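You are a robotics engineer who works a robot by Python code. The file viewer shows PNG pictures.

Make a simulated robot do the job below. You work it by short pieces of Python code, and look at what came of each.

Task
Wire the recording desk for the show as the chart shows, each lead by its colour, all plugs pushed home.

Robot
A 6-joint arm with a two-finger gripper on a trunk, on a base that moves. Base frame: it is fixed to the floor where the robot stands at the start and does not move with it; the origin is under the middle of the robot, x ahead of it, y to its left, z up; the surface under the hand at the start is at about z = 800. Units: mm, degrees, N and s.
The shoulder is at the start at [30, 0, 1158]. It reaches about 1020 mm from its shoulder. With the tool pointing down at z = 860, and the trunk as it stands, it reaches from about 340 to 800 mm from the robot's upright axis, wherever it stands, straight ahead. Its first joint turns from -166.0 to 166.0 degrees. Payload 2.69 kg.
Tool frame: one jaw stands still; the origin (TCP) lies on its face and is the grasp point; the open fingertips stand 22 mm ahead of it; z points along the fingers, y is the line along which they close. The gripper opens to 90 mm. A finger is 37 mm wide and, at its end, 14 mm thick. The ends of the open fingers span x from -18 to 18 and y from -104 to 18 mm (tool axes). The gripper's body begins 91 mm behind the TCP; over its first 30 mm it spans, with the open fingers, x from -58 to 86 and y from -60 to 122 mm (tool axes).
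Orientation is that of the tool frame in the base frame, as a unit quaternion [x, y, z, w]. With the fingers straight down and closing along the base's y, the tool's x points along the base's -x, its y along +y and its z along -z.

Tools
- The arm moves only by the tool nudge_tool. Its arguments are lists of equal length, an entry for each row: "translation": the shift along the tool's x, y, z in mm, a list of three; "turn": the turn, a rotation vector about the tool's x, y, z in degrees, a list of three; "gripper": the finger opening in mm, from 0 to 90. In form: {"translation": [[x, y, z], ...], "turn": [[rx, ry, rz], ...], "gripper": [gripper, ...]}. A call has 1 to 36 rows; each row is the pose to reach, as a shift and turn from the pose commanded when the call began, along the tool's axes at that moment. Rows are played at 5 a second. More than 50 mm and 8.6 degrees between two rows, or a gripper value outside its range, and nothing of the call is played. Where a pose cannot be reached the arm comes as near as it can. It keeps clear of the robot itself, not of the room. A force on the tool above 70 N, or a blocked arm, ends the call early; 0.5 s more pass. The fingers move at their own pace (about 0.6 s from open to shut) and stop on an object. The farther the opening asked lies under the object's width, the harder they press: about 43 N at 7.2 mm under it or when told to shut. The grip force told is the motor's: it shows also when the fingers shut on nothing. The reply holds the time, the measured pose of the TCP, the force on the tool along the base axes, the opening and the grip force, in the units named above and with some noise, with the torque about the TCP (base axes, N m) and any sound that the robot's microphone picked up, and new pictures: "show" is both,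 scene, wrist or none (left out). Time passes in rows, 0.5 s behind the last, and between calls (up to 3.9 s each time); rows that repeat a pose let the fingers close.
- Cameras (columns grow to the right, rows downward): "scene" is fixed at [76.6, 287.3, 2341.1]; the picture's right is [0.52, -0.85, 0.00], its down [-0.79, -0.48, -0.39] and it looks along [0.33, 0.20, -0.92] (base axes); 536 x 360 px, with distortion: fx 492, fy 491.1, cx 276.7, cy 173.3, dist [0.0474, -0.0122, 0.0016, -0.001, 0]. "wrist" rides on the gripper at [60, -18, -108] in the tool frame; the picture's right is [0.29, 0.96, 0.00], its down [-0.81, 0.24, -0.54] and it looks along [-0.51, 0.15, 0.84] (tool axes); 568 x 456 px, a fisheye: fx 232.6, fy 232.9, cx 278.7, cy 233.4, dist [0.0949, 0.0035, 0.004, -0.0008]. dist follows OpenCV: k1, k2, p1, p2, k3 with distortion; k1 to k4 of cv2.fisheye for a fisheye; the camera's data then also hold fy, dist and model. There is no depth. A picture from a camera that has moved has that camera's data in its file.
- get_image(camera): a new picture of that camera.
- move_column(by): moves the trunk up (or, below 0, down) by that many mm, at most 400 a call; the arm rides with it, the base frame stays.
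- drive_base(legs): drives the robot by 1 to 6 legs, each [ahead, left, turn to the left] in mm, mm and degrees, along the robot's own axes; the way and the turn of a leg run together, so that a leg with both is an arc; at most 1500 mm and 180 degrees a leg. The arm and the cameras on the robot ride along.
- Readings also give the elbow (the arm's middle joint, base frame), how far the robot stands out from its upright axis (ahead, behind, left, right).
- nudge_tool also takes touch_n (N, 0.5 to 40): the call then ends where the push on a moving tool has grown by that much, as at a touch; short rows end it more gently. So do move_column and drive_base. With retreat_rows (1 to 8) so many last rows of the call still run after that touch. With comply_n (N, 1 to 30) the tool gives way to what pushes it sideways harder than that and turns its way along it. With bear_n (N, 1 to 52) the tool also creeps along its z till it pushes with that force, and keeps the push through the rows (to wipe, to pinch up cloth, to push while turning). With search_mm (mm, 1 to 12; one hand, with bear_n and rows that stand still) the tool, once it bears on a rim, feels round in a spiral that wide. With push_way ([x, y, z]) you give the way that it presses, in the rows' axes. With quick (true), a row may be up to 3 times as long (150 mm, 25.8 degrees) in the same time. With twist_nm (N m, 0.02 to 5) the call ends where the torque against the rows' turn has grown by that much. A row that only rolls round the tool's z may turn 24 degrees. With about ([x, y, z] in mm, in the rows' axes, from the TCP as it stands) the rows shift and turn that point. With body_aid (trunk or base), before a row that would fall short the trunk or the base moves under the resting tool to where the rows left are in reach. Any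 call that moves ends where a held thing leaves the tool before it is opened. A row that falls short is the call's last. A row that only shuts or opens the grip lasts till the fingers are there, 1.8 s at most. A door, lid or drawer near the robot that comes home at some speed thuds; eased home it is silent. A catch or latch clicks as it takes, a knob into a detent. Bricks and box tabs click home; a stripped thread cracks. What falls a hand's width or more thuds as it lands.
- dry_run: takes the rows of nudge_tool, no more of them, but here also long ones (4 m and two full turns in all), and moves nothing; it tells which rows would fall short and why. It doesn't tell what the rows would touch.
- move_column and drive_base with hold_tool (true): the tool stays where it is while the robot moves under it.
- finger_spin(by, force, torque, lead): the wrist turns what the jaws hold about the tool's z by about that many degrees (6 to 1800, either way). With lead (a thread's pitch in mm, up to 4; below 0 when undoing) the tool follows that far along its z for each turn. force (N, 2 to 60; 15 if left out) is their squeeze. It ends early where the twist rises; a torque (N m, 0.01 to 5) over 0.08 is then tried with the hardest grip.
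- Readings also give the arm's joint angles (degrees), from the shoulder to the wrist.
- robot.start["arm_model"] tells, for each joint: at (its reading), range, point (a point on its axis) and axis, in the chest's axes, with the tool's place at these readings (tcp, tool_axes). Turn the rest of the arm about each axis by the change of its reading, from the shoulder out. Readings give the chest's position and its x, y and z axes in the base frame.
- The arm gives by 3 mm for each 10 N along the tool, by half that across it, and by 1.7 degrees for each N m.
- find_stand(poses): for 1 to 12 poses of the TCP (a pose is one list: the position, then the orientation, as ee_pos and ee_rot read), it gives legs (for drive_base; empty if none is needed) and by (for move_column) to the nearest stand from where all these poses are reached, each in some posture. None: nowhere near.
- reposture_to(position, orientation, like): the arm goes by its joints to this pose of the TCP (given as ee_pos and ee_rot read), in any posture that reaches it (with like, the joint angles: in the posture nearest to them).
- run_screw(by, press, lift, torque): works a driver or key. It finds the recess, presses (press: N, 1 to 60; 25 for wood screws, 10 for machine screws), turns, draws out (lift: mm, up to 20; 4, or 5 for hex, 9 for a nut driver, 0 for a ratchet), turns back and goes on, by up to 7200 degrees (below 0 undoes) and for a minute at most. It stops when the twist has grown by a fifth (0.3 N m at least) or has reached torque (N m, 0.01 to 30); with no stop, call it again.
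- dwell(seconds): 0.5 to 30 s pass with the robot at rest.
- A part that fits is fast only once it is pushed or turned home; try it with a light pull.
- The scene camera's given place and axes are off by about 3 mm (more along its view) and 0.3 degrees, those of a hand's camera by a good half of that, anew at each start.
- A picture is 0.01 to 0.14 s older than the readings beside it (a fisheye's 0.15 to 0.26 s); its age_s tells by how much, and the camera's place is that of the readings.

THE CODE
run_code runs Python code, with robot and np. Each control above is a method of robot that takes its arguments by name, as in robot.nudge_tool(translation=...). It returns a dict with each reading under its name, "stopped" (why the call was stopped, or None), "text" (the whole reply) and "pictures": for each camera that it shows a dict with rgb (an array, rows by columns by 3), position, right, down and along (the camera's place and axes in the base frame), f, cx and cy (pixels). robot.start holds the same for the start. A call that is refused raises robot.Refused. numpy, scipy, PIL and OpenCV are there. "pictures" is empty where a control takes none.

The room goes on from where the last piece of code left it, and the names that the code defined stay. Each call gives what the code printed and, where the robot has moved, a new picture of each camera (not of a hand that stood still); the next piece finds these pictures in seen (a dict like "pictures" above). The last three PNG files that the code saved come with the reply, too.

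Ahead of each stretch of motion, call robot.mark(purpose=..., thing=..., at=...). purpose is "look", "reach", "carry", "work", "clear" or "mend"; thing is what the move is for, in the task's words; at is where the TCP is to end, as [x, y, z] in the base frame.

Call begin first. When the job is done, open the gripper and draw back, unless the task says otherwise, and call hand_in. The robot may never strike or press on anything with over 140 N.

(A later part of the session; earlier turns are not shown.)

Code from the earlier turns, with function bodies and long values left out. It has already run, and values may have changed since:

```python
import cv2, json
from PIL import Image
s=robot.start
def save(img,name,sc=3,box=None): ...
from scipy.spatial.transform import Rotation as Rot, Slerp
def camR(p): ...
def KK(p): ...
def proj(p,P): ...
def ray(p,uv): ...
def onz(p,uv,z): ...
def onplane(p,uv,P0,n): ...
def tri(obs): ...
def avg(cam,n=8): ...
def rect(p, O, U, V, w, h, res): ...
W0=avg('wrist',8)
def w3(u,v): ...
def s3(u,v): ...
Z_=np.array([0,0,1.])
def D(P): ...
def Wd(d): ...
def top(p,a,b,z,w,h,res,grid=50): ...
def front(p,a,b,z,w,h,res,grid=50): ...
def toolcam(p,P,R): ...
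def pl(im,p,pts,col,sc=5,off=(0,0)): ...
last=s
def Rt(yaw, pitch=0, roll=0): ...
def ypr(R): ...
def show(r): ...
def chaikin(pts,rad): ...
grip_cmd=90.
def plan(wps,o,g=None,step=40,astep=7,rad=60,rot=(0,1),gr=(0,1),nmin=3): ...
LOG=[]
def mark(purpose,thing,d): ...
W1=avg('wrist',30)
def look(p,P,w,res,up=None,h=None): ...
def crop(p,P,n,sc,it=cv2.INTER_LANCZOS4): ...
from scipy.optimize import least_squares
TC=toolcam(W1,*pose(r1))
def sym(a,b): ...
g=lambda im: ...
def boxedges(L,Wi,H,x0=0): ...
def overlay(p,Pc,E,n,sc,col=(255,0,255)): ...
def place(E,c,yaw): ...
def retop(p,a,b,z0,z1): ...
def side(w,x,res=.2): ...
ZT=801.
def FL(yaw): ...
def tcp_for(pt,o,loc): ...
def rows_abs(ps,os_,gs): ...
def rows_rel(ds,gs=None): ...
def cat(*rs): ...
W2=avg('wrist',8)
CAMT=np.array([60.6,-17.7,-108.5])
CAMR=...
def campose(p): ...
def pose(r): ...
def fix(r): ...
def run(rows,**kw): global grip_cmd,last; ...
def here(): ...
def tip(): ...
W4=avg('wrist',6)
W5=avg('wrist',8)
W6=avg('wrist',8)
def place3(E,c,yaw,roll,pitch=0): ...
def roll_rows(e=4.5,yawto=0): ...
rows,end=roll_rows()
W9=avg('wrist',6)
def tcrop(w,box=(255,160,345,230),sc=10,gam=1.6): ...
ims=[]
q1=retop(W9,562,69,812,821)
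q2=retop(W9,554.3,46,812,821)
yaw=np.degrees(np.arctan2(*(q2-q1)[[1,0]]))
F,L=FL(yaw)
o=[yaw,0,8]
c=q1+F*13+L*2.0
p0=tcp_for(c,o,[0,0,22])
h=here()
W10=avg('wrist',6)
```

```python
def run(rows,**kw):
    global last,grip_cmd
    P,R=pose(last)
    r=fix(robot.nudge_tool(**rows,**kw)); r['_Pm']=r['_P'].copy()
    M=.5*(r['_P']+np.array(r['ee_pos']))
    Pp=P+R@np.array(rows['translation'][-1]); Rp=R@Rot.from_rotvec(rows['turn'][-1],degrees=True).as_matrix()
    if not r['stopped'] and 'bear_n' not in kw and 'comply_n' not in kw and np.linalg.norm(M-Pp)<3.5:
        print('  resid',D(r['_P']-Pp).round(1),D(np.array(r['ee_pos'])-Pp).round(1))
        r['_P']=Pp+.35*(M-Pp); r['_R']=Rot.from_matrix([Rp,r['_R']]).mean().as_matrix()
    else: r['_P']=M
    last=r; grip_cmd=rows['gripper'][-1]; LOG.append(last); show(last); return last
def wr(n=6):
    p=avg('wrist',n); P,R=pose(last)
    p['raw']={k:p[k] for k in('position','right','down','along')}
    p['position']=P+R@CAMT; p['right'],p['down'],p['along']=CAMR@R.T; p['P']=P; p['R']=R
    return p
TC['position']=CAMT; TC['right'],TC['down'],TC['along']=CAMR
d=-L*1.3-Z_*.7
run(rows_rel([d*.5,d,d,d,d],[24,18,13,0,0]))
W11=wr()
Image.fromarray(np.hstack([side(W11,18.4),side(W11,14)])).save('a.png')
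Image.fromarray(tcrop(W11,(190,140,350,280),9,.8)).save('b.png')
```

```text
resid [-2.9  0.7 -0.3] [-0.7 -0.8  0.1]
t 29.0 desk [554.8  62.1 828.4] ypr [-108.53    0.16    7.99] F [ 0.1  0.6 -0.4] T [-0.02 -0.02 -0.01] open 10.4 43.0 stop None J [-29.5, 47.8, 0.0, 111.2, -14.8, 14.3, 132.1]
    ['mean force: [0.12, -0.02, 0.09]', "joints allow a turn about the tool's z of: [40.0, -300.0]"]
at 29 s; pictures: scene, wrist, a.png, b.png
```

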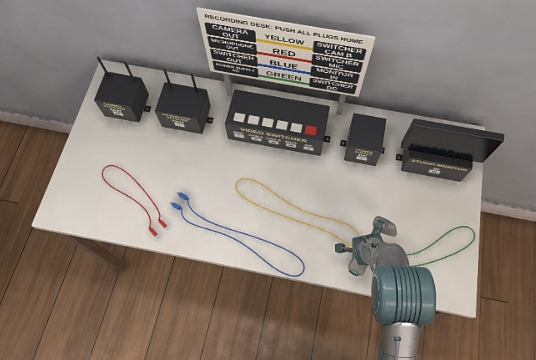

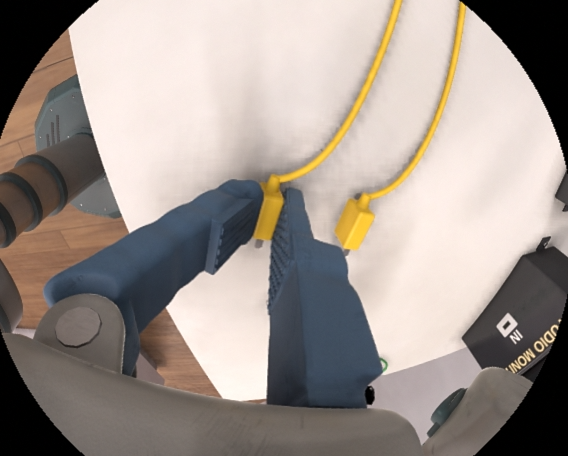

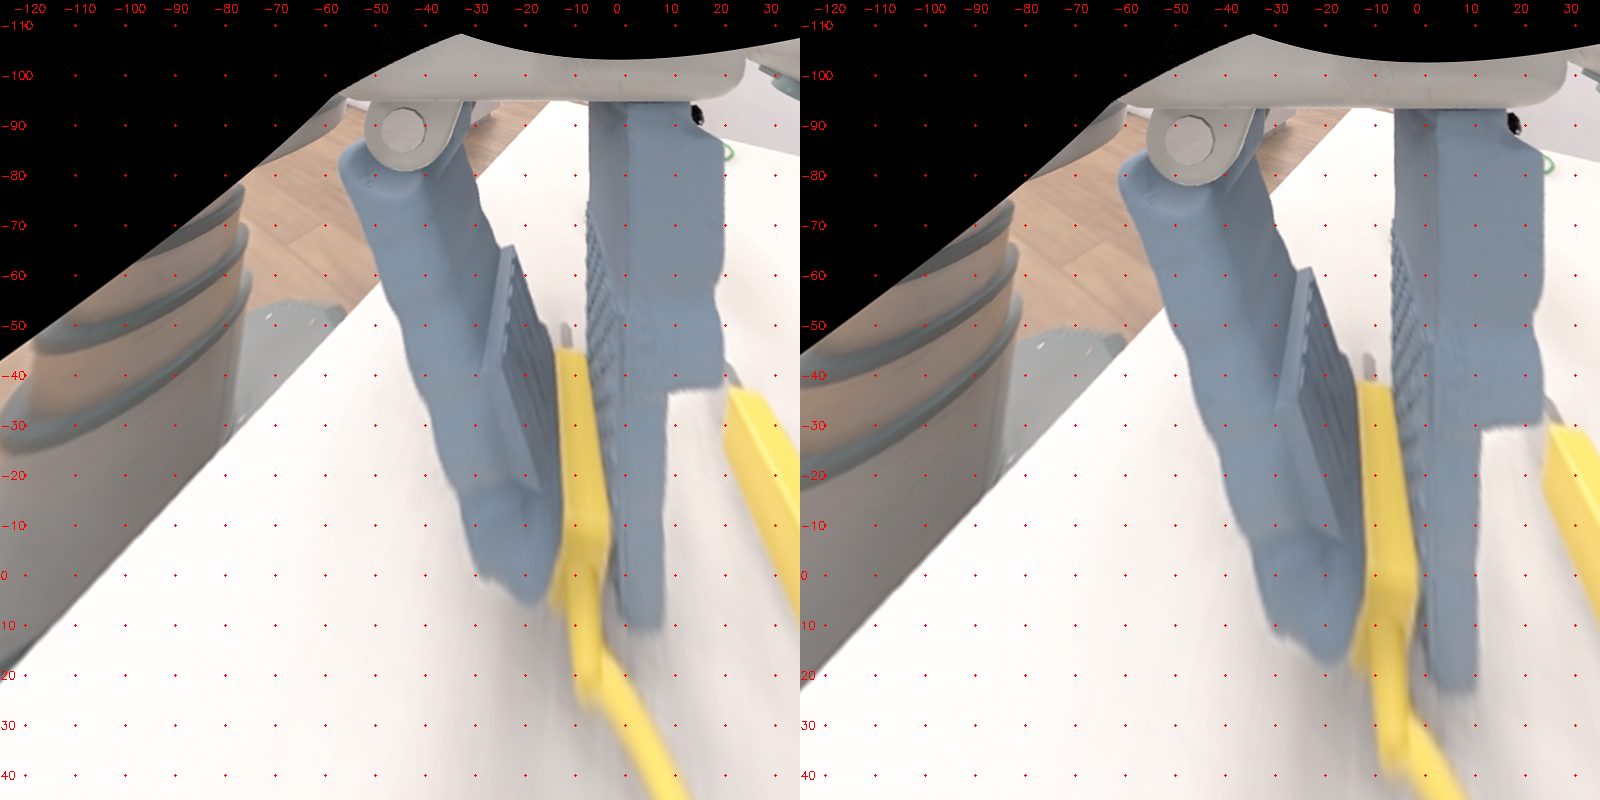

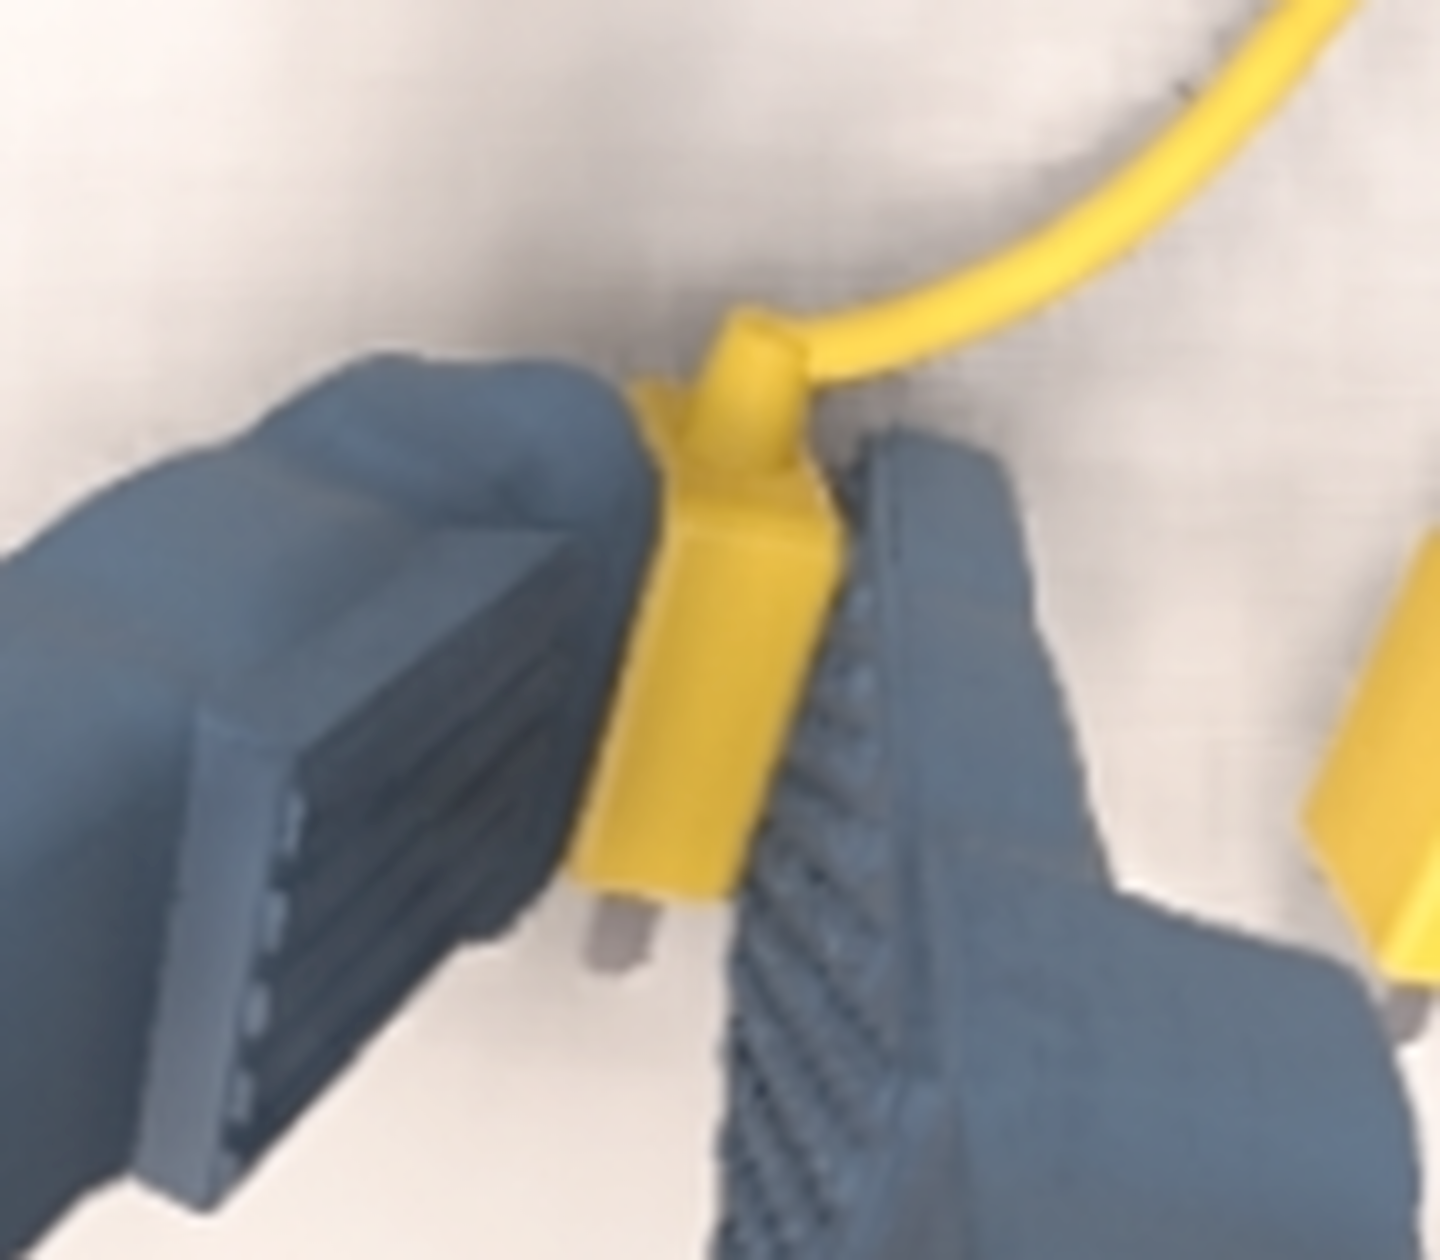

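```python
c9=lambda u,v:np.array([190+(u+.5)/9-.5,140+(v+.5)/9-.5])
print('pad end',sym(c9(575,535),c9(460,945)))
print('pad root',sym(c9(300,752),c9(212,1212)))
print('nose',sym(c9(655,450),c9(560,875)),sym(c9(662,500),c9(560,875)))
def fitbox(cam,pts,x0,dims=(27,11,20),free=False):
    def f(v):
        d=np.array(v[6:9]) if free else np.array(dims)
        M=Rot.from_euler('ZYX',v[3:6],degrees=True).as_matrix()
        return np.concatenate([proj(cam,v[:3]+M@(np.array(k)*d/2))-uv for k,uv in pts]+[(v[3:6]-x0[3:6])/np.array([10,2,30])])
    r=least_squares(f,np.array(x0,float)); return r.x.round(1),np.abs(r.fun).max().round(2)
print(fitbox(TC,[((1,1,-1),c9(848,535)),((1,-1,-1),c9(668,510)),((-1,1,-1),c9(728,908)),((-1,-1,-1),c9(566,880)),((1,-1,1),c9(630,378))],np.array([0,-6,18,0,0,8.])))
P,R=pose(last)
print(R.T@(Wd([559.5,73.9,821])-P))
# outlines of the jaw in its own frame
ims=[]
for w,op in[(W0,90),(W1,54),(W2,32.2),(W11,10.4)]:
    th=np.arctan((op-45)/88); q=dict(TC); q['rgb']=g(w['rgb'])
    V=np.array([0,-np.sin(th),np.cos(th)]); U=np.array([0,np.cos(th),np.sin(th)])
    ims.append(rect(q,np.array([16,-45,-88])+V*90-U*8,U,V,44,80,.1))
Image.fromarray(np.hstack(ims)).save('a.png')
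q=dict(TC); q['rgb']=np.clip((W11['rgb'].astype(float)-30)*2.6,0,255).astype(np.uint8)
Image.fromarray(cv2.resize(q['rgb'][170:280,195:305],None,fx=10,fy=10,interpolation=cv2.INTER_LANCZOS4)).save('b.png')
```

```text
pad end (array([ 13.9, -16.4,  -6.7]), array([-0.4, -0.1,  0.4,  0.1]))
pad root (array([ 13.5, -25.5, -33.7]), array([-0.2, -0. ,  0.3,  0. ]))
nose (array([ 15.1, -12.2,   5. ]), array([ 1.2,  0.4, -1.4, -0.4])) (array([ 13.3, -11.7,   2.3]), array([ 0.3,  0.1, -0.3, -0.1]))
(array([-1. , -7.6, 14.2, -0.7, -0.3, 10.7]), np.float64(0.49))
[12.68695744 -0.35340578  7.48252614]
at 29 s; pictures: a.png, b.png
```

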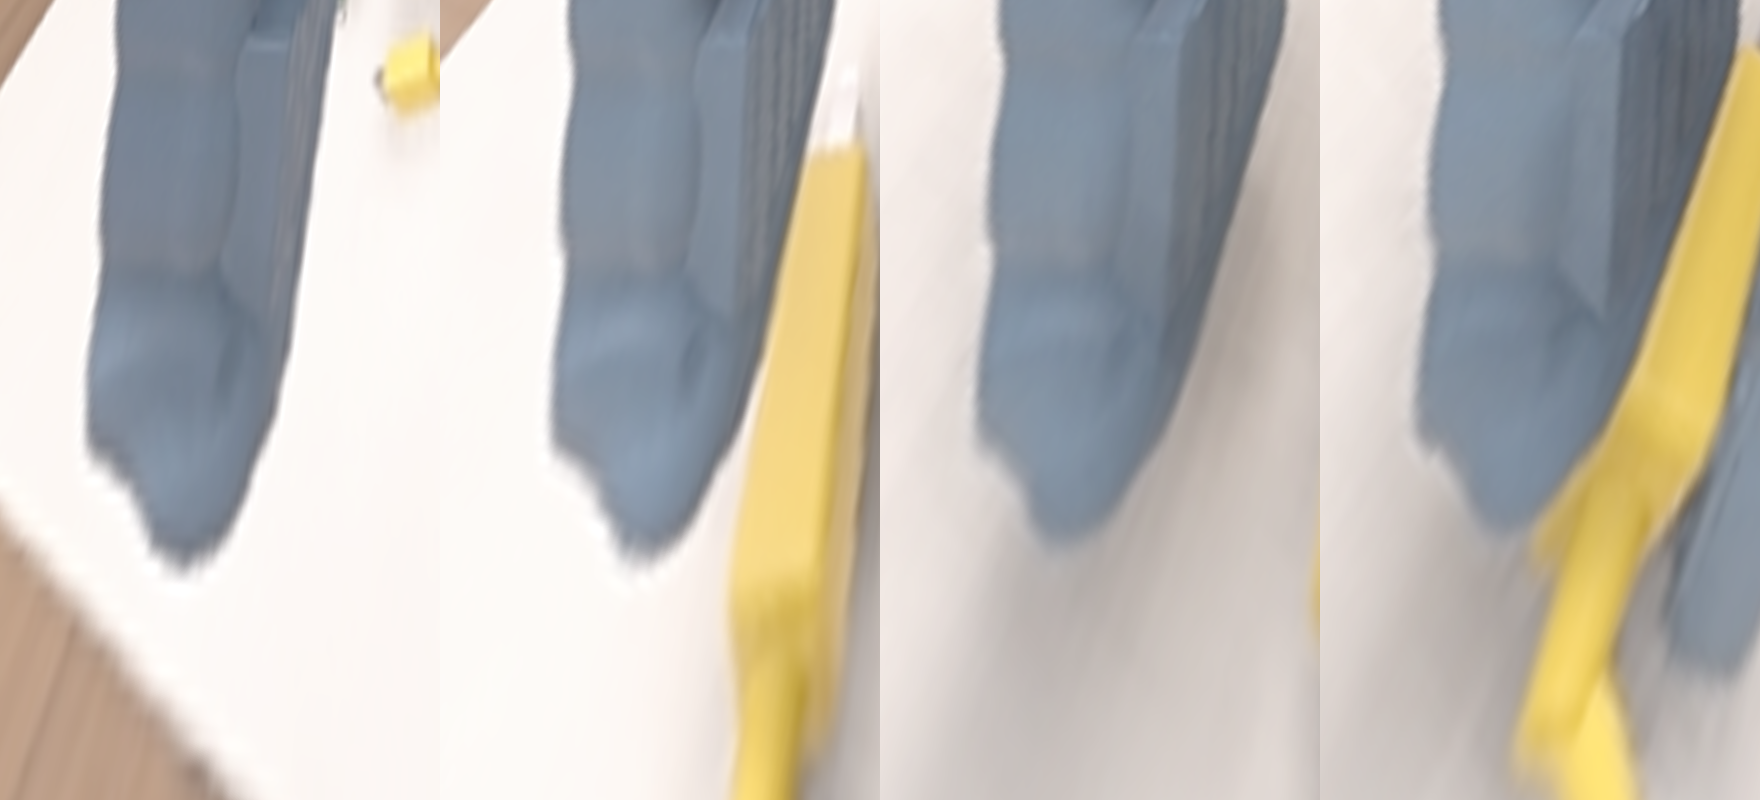

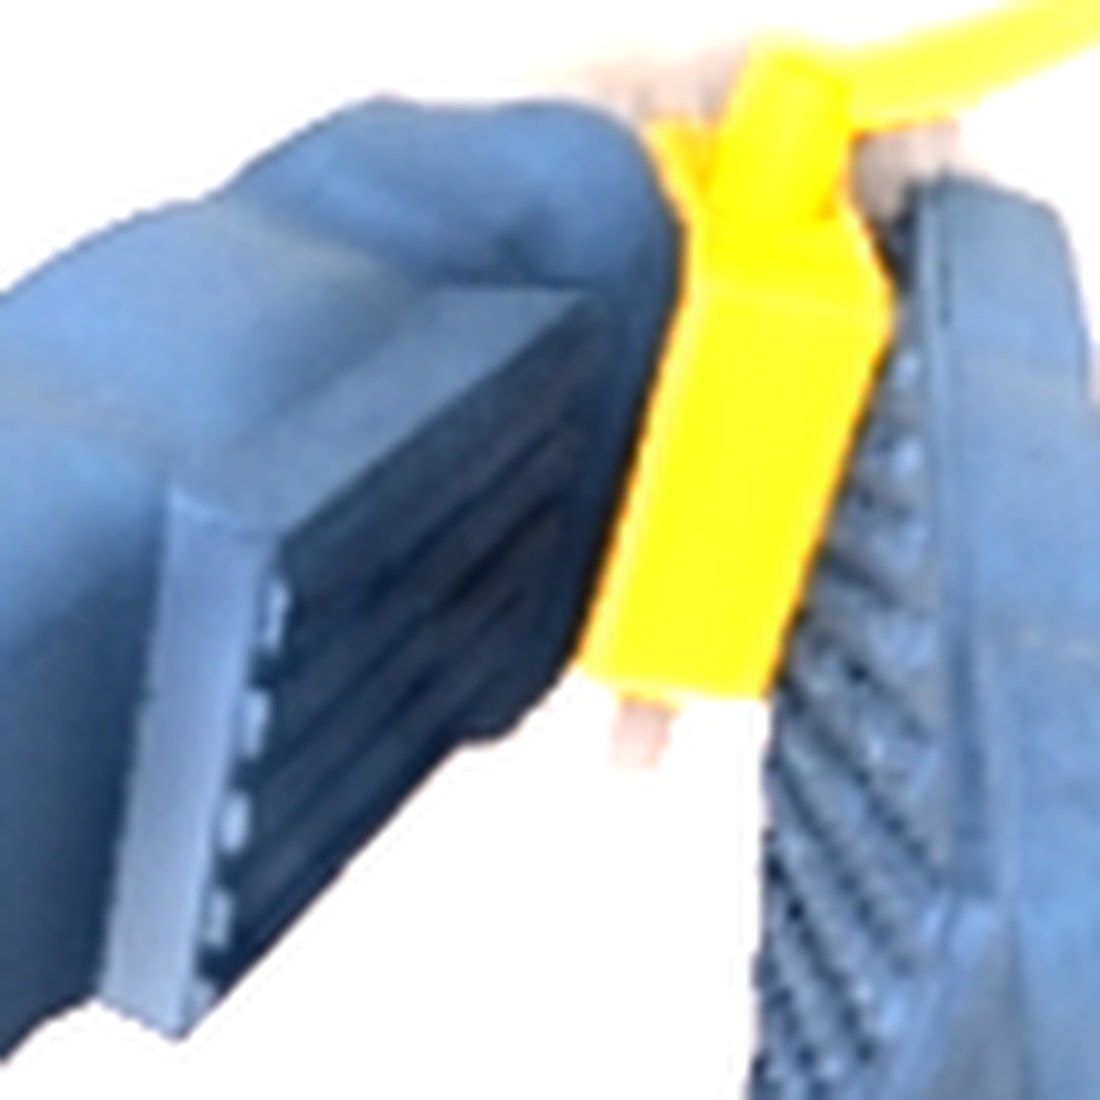

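```python
mark('mend','grip the yellow plug deeper',here()-Z_*5)
hs=[0,1,2.5,3.5,4.2,4.8,5.4,6,6.6,7.2,7.8]
run(rows_rel([L*1.0-Z_*h for h in hs],17),touch_n=2.5); print(tip())
W12=wr()
Image.fromarray(tcrop(W12,(190,140,350,280),6,.8)).save('b.png')
```

```text
t 31.4 desk [554.9  61.1 822.6] ypr [-108.35    0.01    8.07] F [ 1.6  0.4 -0.2] T [-0.02  0.06 -0.01] open 16.5 0.0 stop stopped in row 9: the force on the tool changed by as much as was asked; the commanded pose now lies on the row's line, as far along as the tool got J [-29.4, 48.6, 0.0, 111.0, -15.9, 13.5, 133.1]
    ["joints allow a turn about the tool's z of: [40.0, -300.0]", "stopped in row 9: the force on the tool changed by as much as was asked; the commanded pose now lies on the row's line, as far along as the tool got"]
[557.79406819  60.13293932 800.84539903]
at 31 s; pictures: scene, wrist, b.png
```

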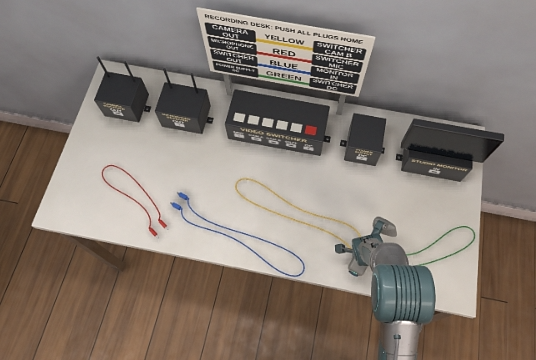

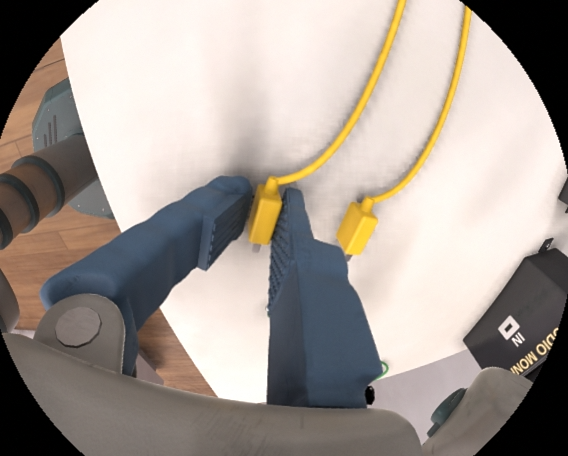

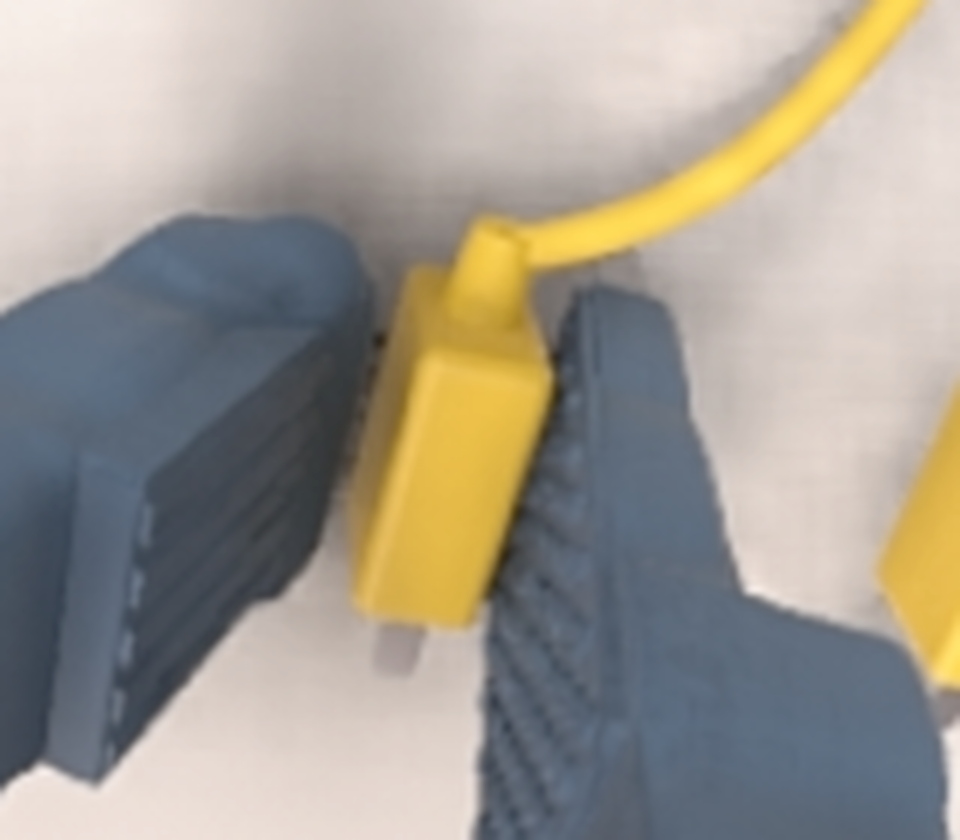

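```python
d=Z_*.8
run(rows_rel([d,d,d],[12,0,0]))
W13=wr()
ims=[tcrop(W13,(190,140,350,280),6,.8)]
if last['opening']>7:
    mark('carry','yellow plug to the top of the power supply',here()+[5,10,30])
    run(plan([here()+[5,10,30]],[-103,0,4],0,step=12))
    W14=wr(); ims.append(tcrop(W14,(190,140,350,280),6,.8))
Image.fromarray(np.hstack(ims)).save('b.png')
```

```text
resid [-0.5  1.1 -1.1] [-0.2  0.7 -1.8]
t 32.6 desk [554.7  61.4 822.9] ypr [-108.38   -0.03    7.98] F [-0.3 -0.5  1.1] T [ 0.01  0.02 -0.02] open 10.9 40.3 stop None J [-29.5, 48.6, 0.0, 110.7, -15.4, 14.1, 132.6]
    ['mean force: [-0.27, -1.1, 1.75]', "joints allow a turn about the tool's z of: [40.0, -300.0]"]
  resid [-0.2  0.4  1.8] [0.2 1.1 0.3]
t 34.2 desk [559.7  71.7 853.3] ypr [-103.01    0.13    4.09] F [-1.2  0.1  0.1] T [-0.02  0.01  0.  ] open 10.9 38.7 stop None J [-29.4, 45.7, 0.0, 108.3, -3.7, 21.8, 115.9]
    ["joints allow a turn about the tool's z of: [50.0, -290.0]"]
at 34 s; pictures: scene, wrist, b.png
```

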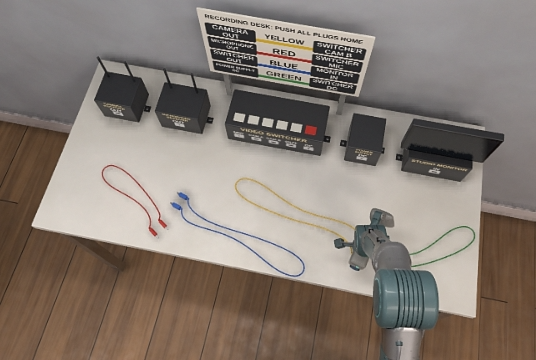

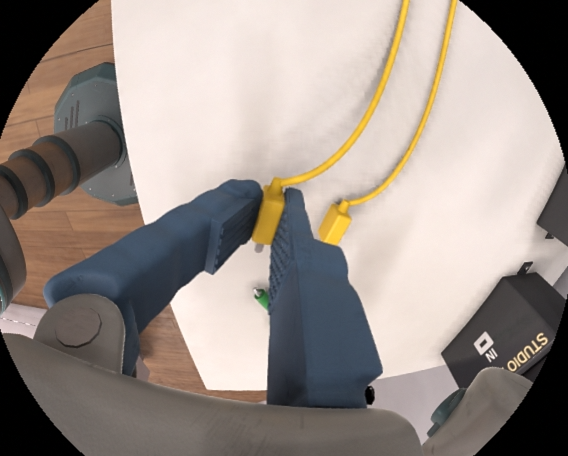

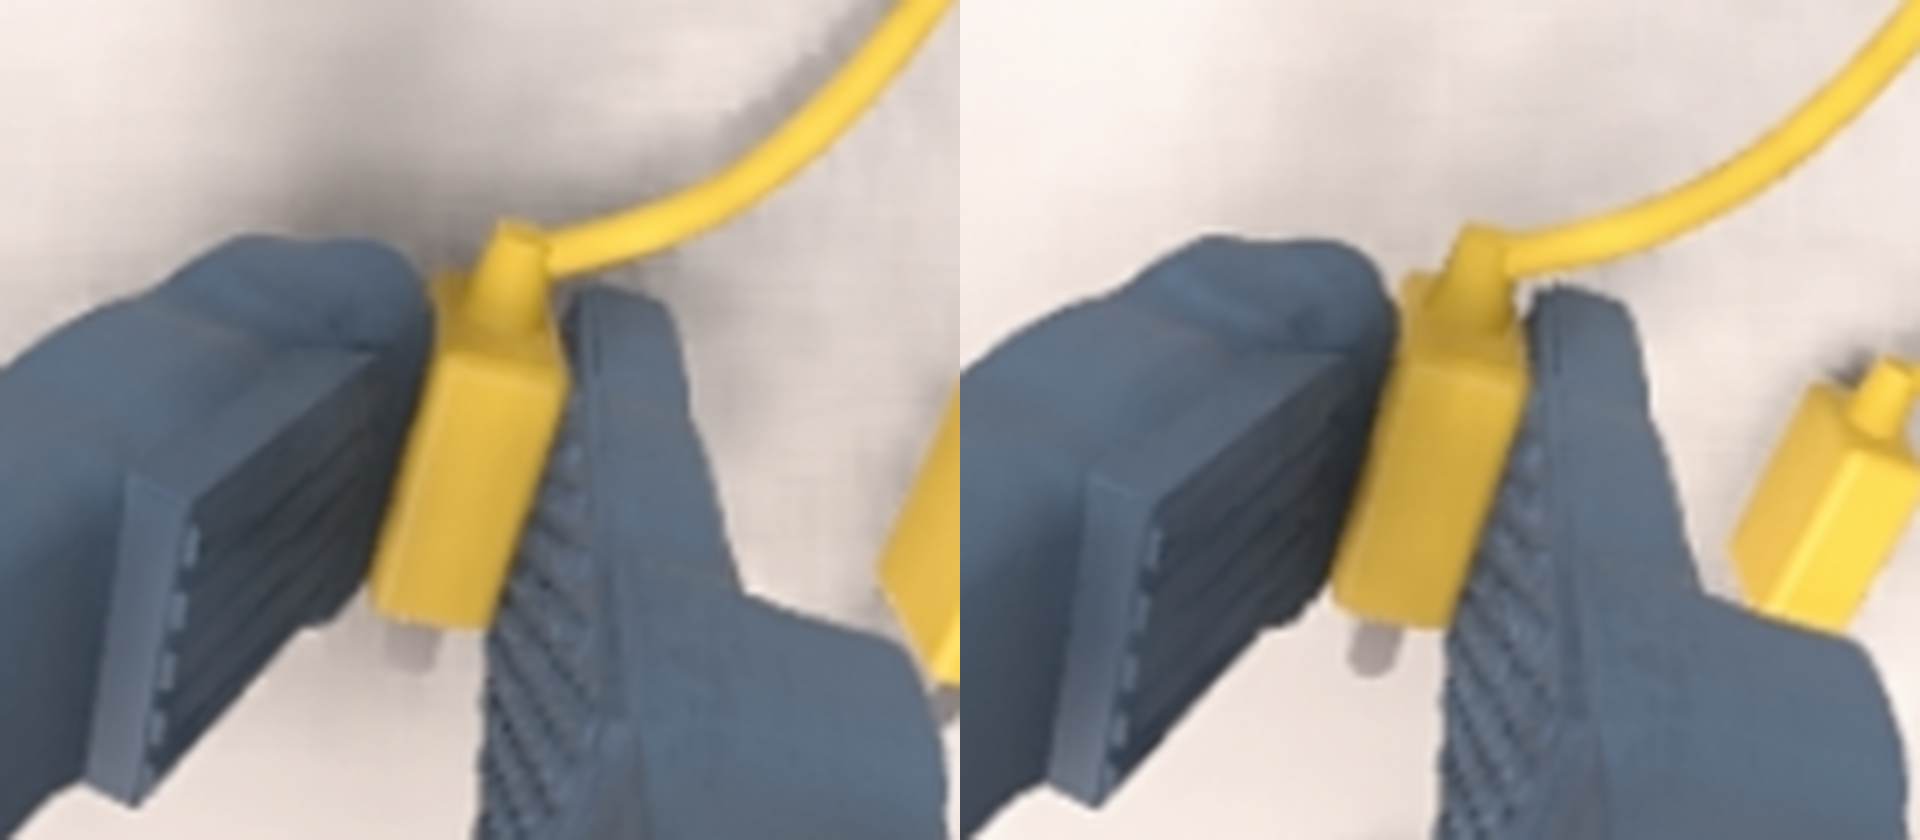

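```python
AM=s['arm_model']; JI=[0,1,3,4,5,6]
def fk(q):
    R=np.eye(3); t=np.zeros(3)
    for j,qq in zip(JI,q):
        ax=np.array(AM['axis'][j]); p=np.array(AM['point'][j]); M=Rot.from_rotvec(ax/np.linalg.norm(ax)*np.radians(qq-AM['at'][j])).as_matrix()
        t=t+R@(p-M@p); R=R@M
    return R@np.array(AM['tcp'])+t,R@np.array(AM['tool_axes']).T
def ik(p,o,base,zc):
    P=Wd(p)-Wd([base[0],base[1],zc]); R=Rt(*o); az=np.degrees(np.arctan2(P[1],P[0]))
    def f(q):
        a,b=fk(q); return np.r_[a-P,300*Rot.from_matrix(b.T@R).as_rotvec()]
    r=least_squares(f,[-az,45,90,0,45,az-20-o[0]]); return r.x.round(0),round(np.linalg.norm(r.fun),1)
print(last['chest position'],last['trunk travel left (down, up)'],last['robot x, y, heading'])
for zc in(1158,1000):
    print(zc)
    for n,p,o_,b in[('ps',[905,160,920],[0,0,0],(180,100)),('camB',[868,416,845],[0,0,0],(180,100)),('y1',[610,45,823],[-107,0,8],(180,100)),('cam',[868,975,845],[0,0,0],(180,640)),
      ('red',[545,700,823],[61,0,17],(180,400)),('redE',[450,700,806],[90,0,-15],(180,400)),('mic',[868,737,845],[180,0,0],(180,400)),('MIC',[868,522,845],[180,0,0],(180,400)),('blue',[605,690,823],[70,0,8],(180,400)),('ps',[905,160,920],[0,0,0],(180,400)),('mon',[868,-128,845],[0,0,0],(180,220)),('gr',[590,-25,823],[118,0,17],(180,220)),('grE',[450,-25,806],[90,0,-15],(180,220))]:
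        print(' ',n,*ik(p,o_,b,zc))
Image.fromarray(np.hstack([top(W0,930,130,911,180,140,.2,10),front(W0,890.5,130,870,180,140,.2,10)])).save('a.png')
```

```text
[3.8, 2.0, 1157.5] [-227.0, 313.0] [-1.9, -0.1, 0.1]
1158
  ps [-26.  60.  64.  -0.  57.   6.] 0.0
  camB [-46.  73.  49.  -0.  59.  26.] 0.0
  y1 [-15.  43. 132.  28.  -4.  74.] 0.0
  cam [-48.  75.  44.  -0.  61.  28.] 0.0
  red [-55.  49. 113.  32.  30. -56.] 0.0
  redE [-80.  47. 133.  60. -15. -91.] 0.0
  mic [ -48.   75.   44.   -0.   61. -152.] 0.0
  MIC [ -31.   62.   71.   -0.   46. -169.] 0.0
  blue [-54.  50. 107.  14.  28. -48.] 0.0
  ps [ -2.  65.  52.  -0.  63. -18.] 0.0
  mon [  7.  73.  47.  -0.  60. -27.] 0.0
  gr [   4.   49.  112.  -26.   32. -118.] 0.0
  grE [  32.   46.  144.  -32.  -22. -111.] 0.0
1000
  ps [-26.  50.  58.  -0.  72.   6.] 0.0
  camB [-46.  61.  48.  -0.  71.  26.] 0.0
  y1 [-15.  19. 134.  -5.  20. 107.] 0.0
  cam [-48.  63.  44.  -0.  73.  28.] 0.0
  red [-55.  30. 114.  22.  45. -43.] 0.0
  redE [-80.  21. 137. -41.  20.   8.] 0.0
  mic [ -48.   63.   44.   -0.   74. -152.] 0.0
  MIC [ -31.   49.   71.   -0.   60. -169.] 0.0
  blue [-54.  33. 108.   9.  45. -43.] 0.0
  ps [ -2.  57.  44.  -0.  79. -18.] 0.0
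  mon [  7.  61.  47.  -0.  72. -27.] 0.0
  gr [   4.   30.  114.  -18.   48. -128.] 0.0
  grE [  32.   15.  147.   56.   14. -196.] 0.0
at 34 s; pictures: a.png
```

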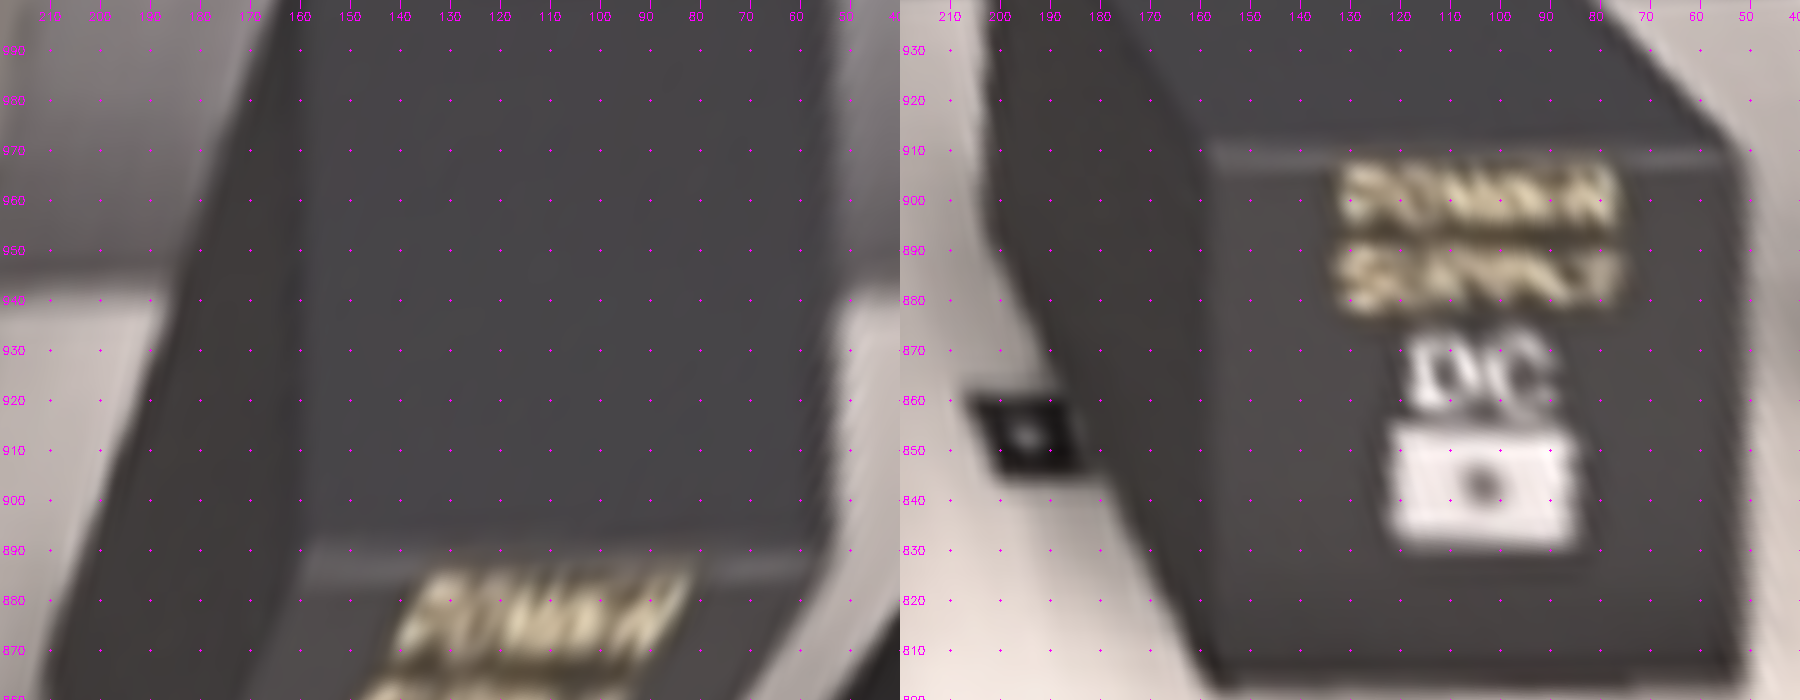

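```python
def drive(a,b,**kw):
    global last
    x,y,hd=last['robot x, y, heading']; d=Wd([a,b,0])-[x,y,0]; d=Rot.from_euler('z',-hd,degrees=True).apply(d)
    r=fix(robot.drive_base(legs=[[round(float(d[0]),1),round(float(d[1]),1),0]],**kw)); r['_P']=.5*(r['_P']+r['ee_pos']); last=r; LOG.append(r); show(r); print('base',D(r['robot x, y, heading'][:2]+[0]),r['robot x, y, heading'])
def column(by,**kw):
    global last
    r=fix(robot.move_column(by=by,**kw)); r['_P']=.5*(r['_P']+r['ee_pos']); last=r; LOG.append(r); show(r)
mark('carry','yellow plug to the top of the power supply',[860,160,985])
run(plan([[590,72,950],[680,62,985]],0,0,step=30))
drive(180,100)
W15=wr()
save(W15['rgb'][::-1,::-1].copy(),'a.png',3)
Image.fromarray(g(top(W15,910,150,911,160,120,.16,10))).save('b.png')
```

```text
resid [ 1.   1.2 -0.4] [ 0.7 -0.6 -1.3]
t 38.3 desk [680.3  62.1 984.7] ypr [-0.02  0.05  0.04] F [-0.4 -0.5  0.1] T [-0.01  0.   -0.01] open 10.9 38.2 stop None J [-26.2, 46.6, 0.0, 78.4, 0.2, 54.9, 6.2]
    ["joints allow a turn about the tool's z of: [160.0, -170.0]"]
t 40.3 desk [860.9 163.1 984.5] ypr [0.05 0.11 0.21] F [0.2 0.5 0.2] T [-0.03 -0.01  0.01] open 10.9 38.1 stop None J [-26.2, 46.7, 0.0, 78.2, 0.2, 55.0, 6.2]
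base [180.81166375 100.30808667   0.        ] [135.6, 156.1, 0.2]
at 40 s; pictures: scene, wrist, a.png, b.png
```

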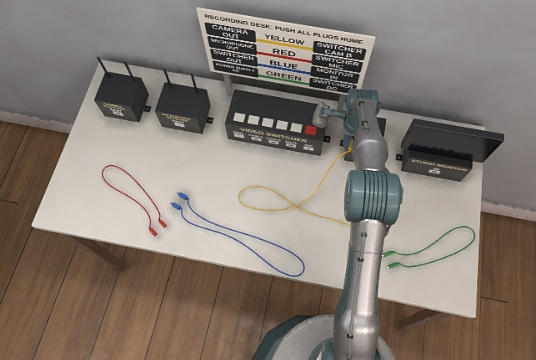

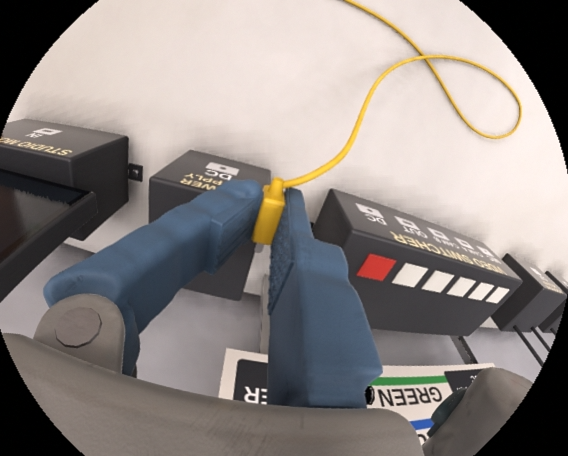

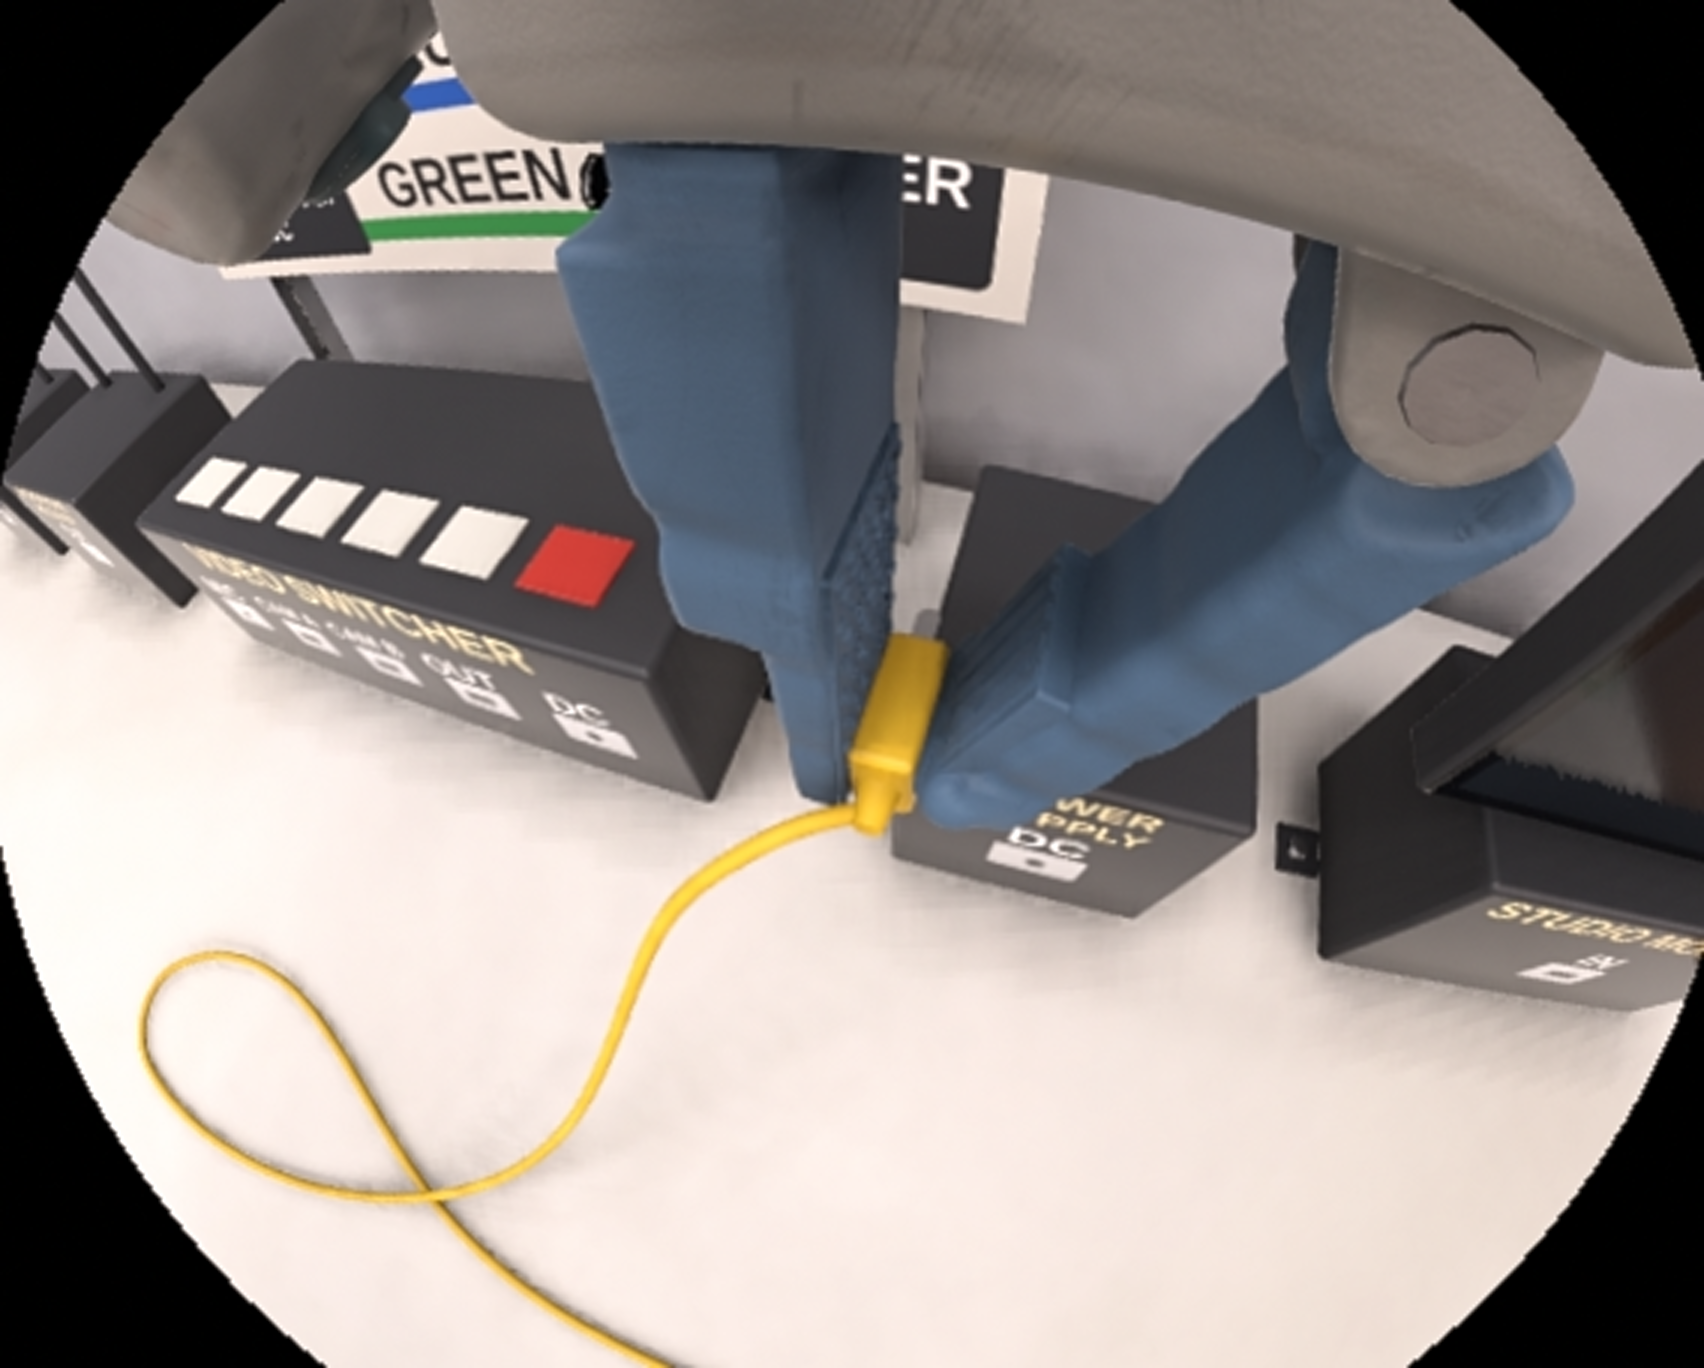

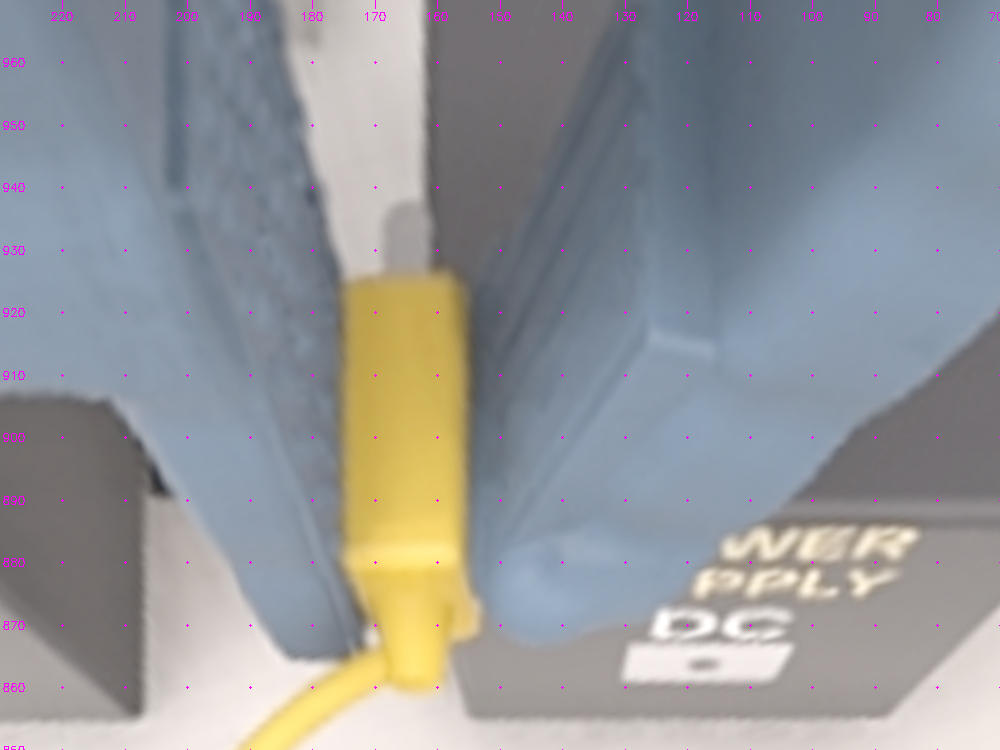

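```python
tgt=[903.5,143,938]
mark('carry','yellow plug to the top of the power supply',[903.5,143,933])
run(plan([[903,143,975],tgt],[0,0,2],0,step=18,rad=25))
run(rows_rel([-Z_*h for h in np.arange(1,10.1,.7)]),touch_n=2); print(tip())
W16=wr()
save(W16['rgb'][::-1,::-1].copy(),'a.png',2)
Image.fromarray(g(top(W16,900,150,911,120,100,.125,10))).save('b.png')
```

```text
resid [-0.6 -0.3  0.1] [-0.8 -0.2 -1.1]
t 42.3 desk [903.3 142.9 937.8] ypr [0.03 0.09 2.06] F [ 0.2 -0.6  1.1] T [-0.01  0.01 -0.01] open 10.9 37.4 stop None J [-23.6, 55.8, 0.0, 67.9, 2.4, 56.1, 2.3]
    ["joints allow a turn about the tool's z of: [170.0, -170.0]"]
t 44.8 desk [903.1 141.6 932.5] ypr [0.01 0.02 1.98] F [ 0.5 -0.8  1. ] T [-0.03  0.   -0.01] open 10.6 38.1 stop stopped in row 10: the force on the tool changed by as much as was asked; the commanded pose now lies on the row's line, as far along as the tool got J [-23.6, 56.3, 0.0, 67.8, 2.3, 55.7, 2.3]
    ["joints allow a turn about the tool's z of: [170.0, -170.0]", "stopped in row 10: the force on the tool changed by as much as was asked; the commanded pose now lies on the row's line, as far along as the tool got"]
[903.05877813 142.30920878 910.54185726]
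at 45 s; pictures: scene, wrist, a.png, b.png
```

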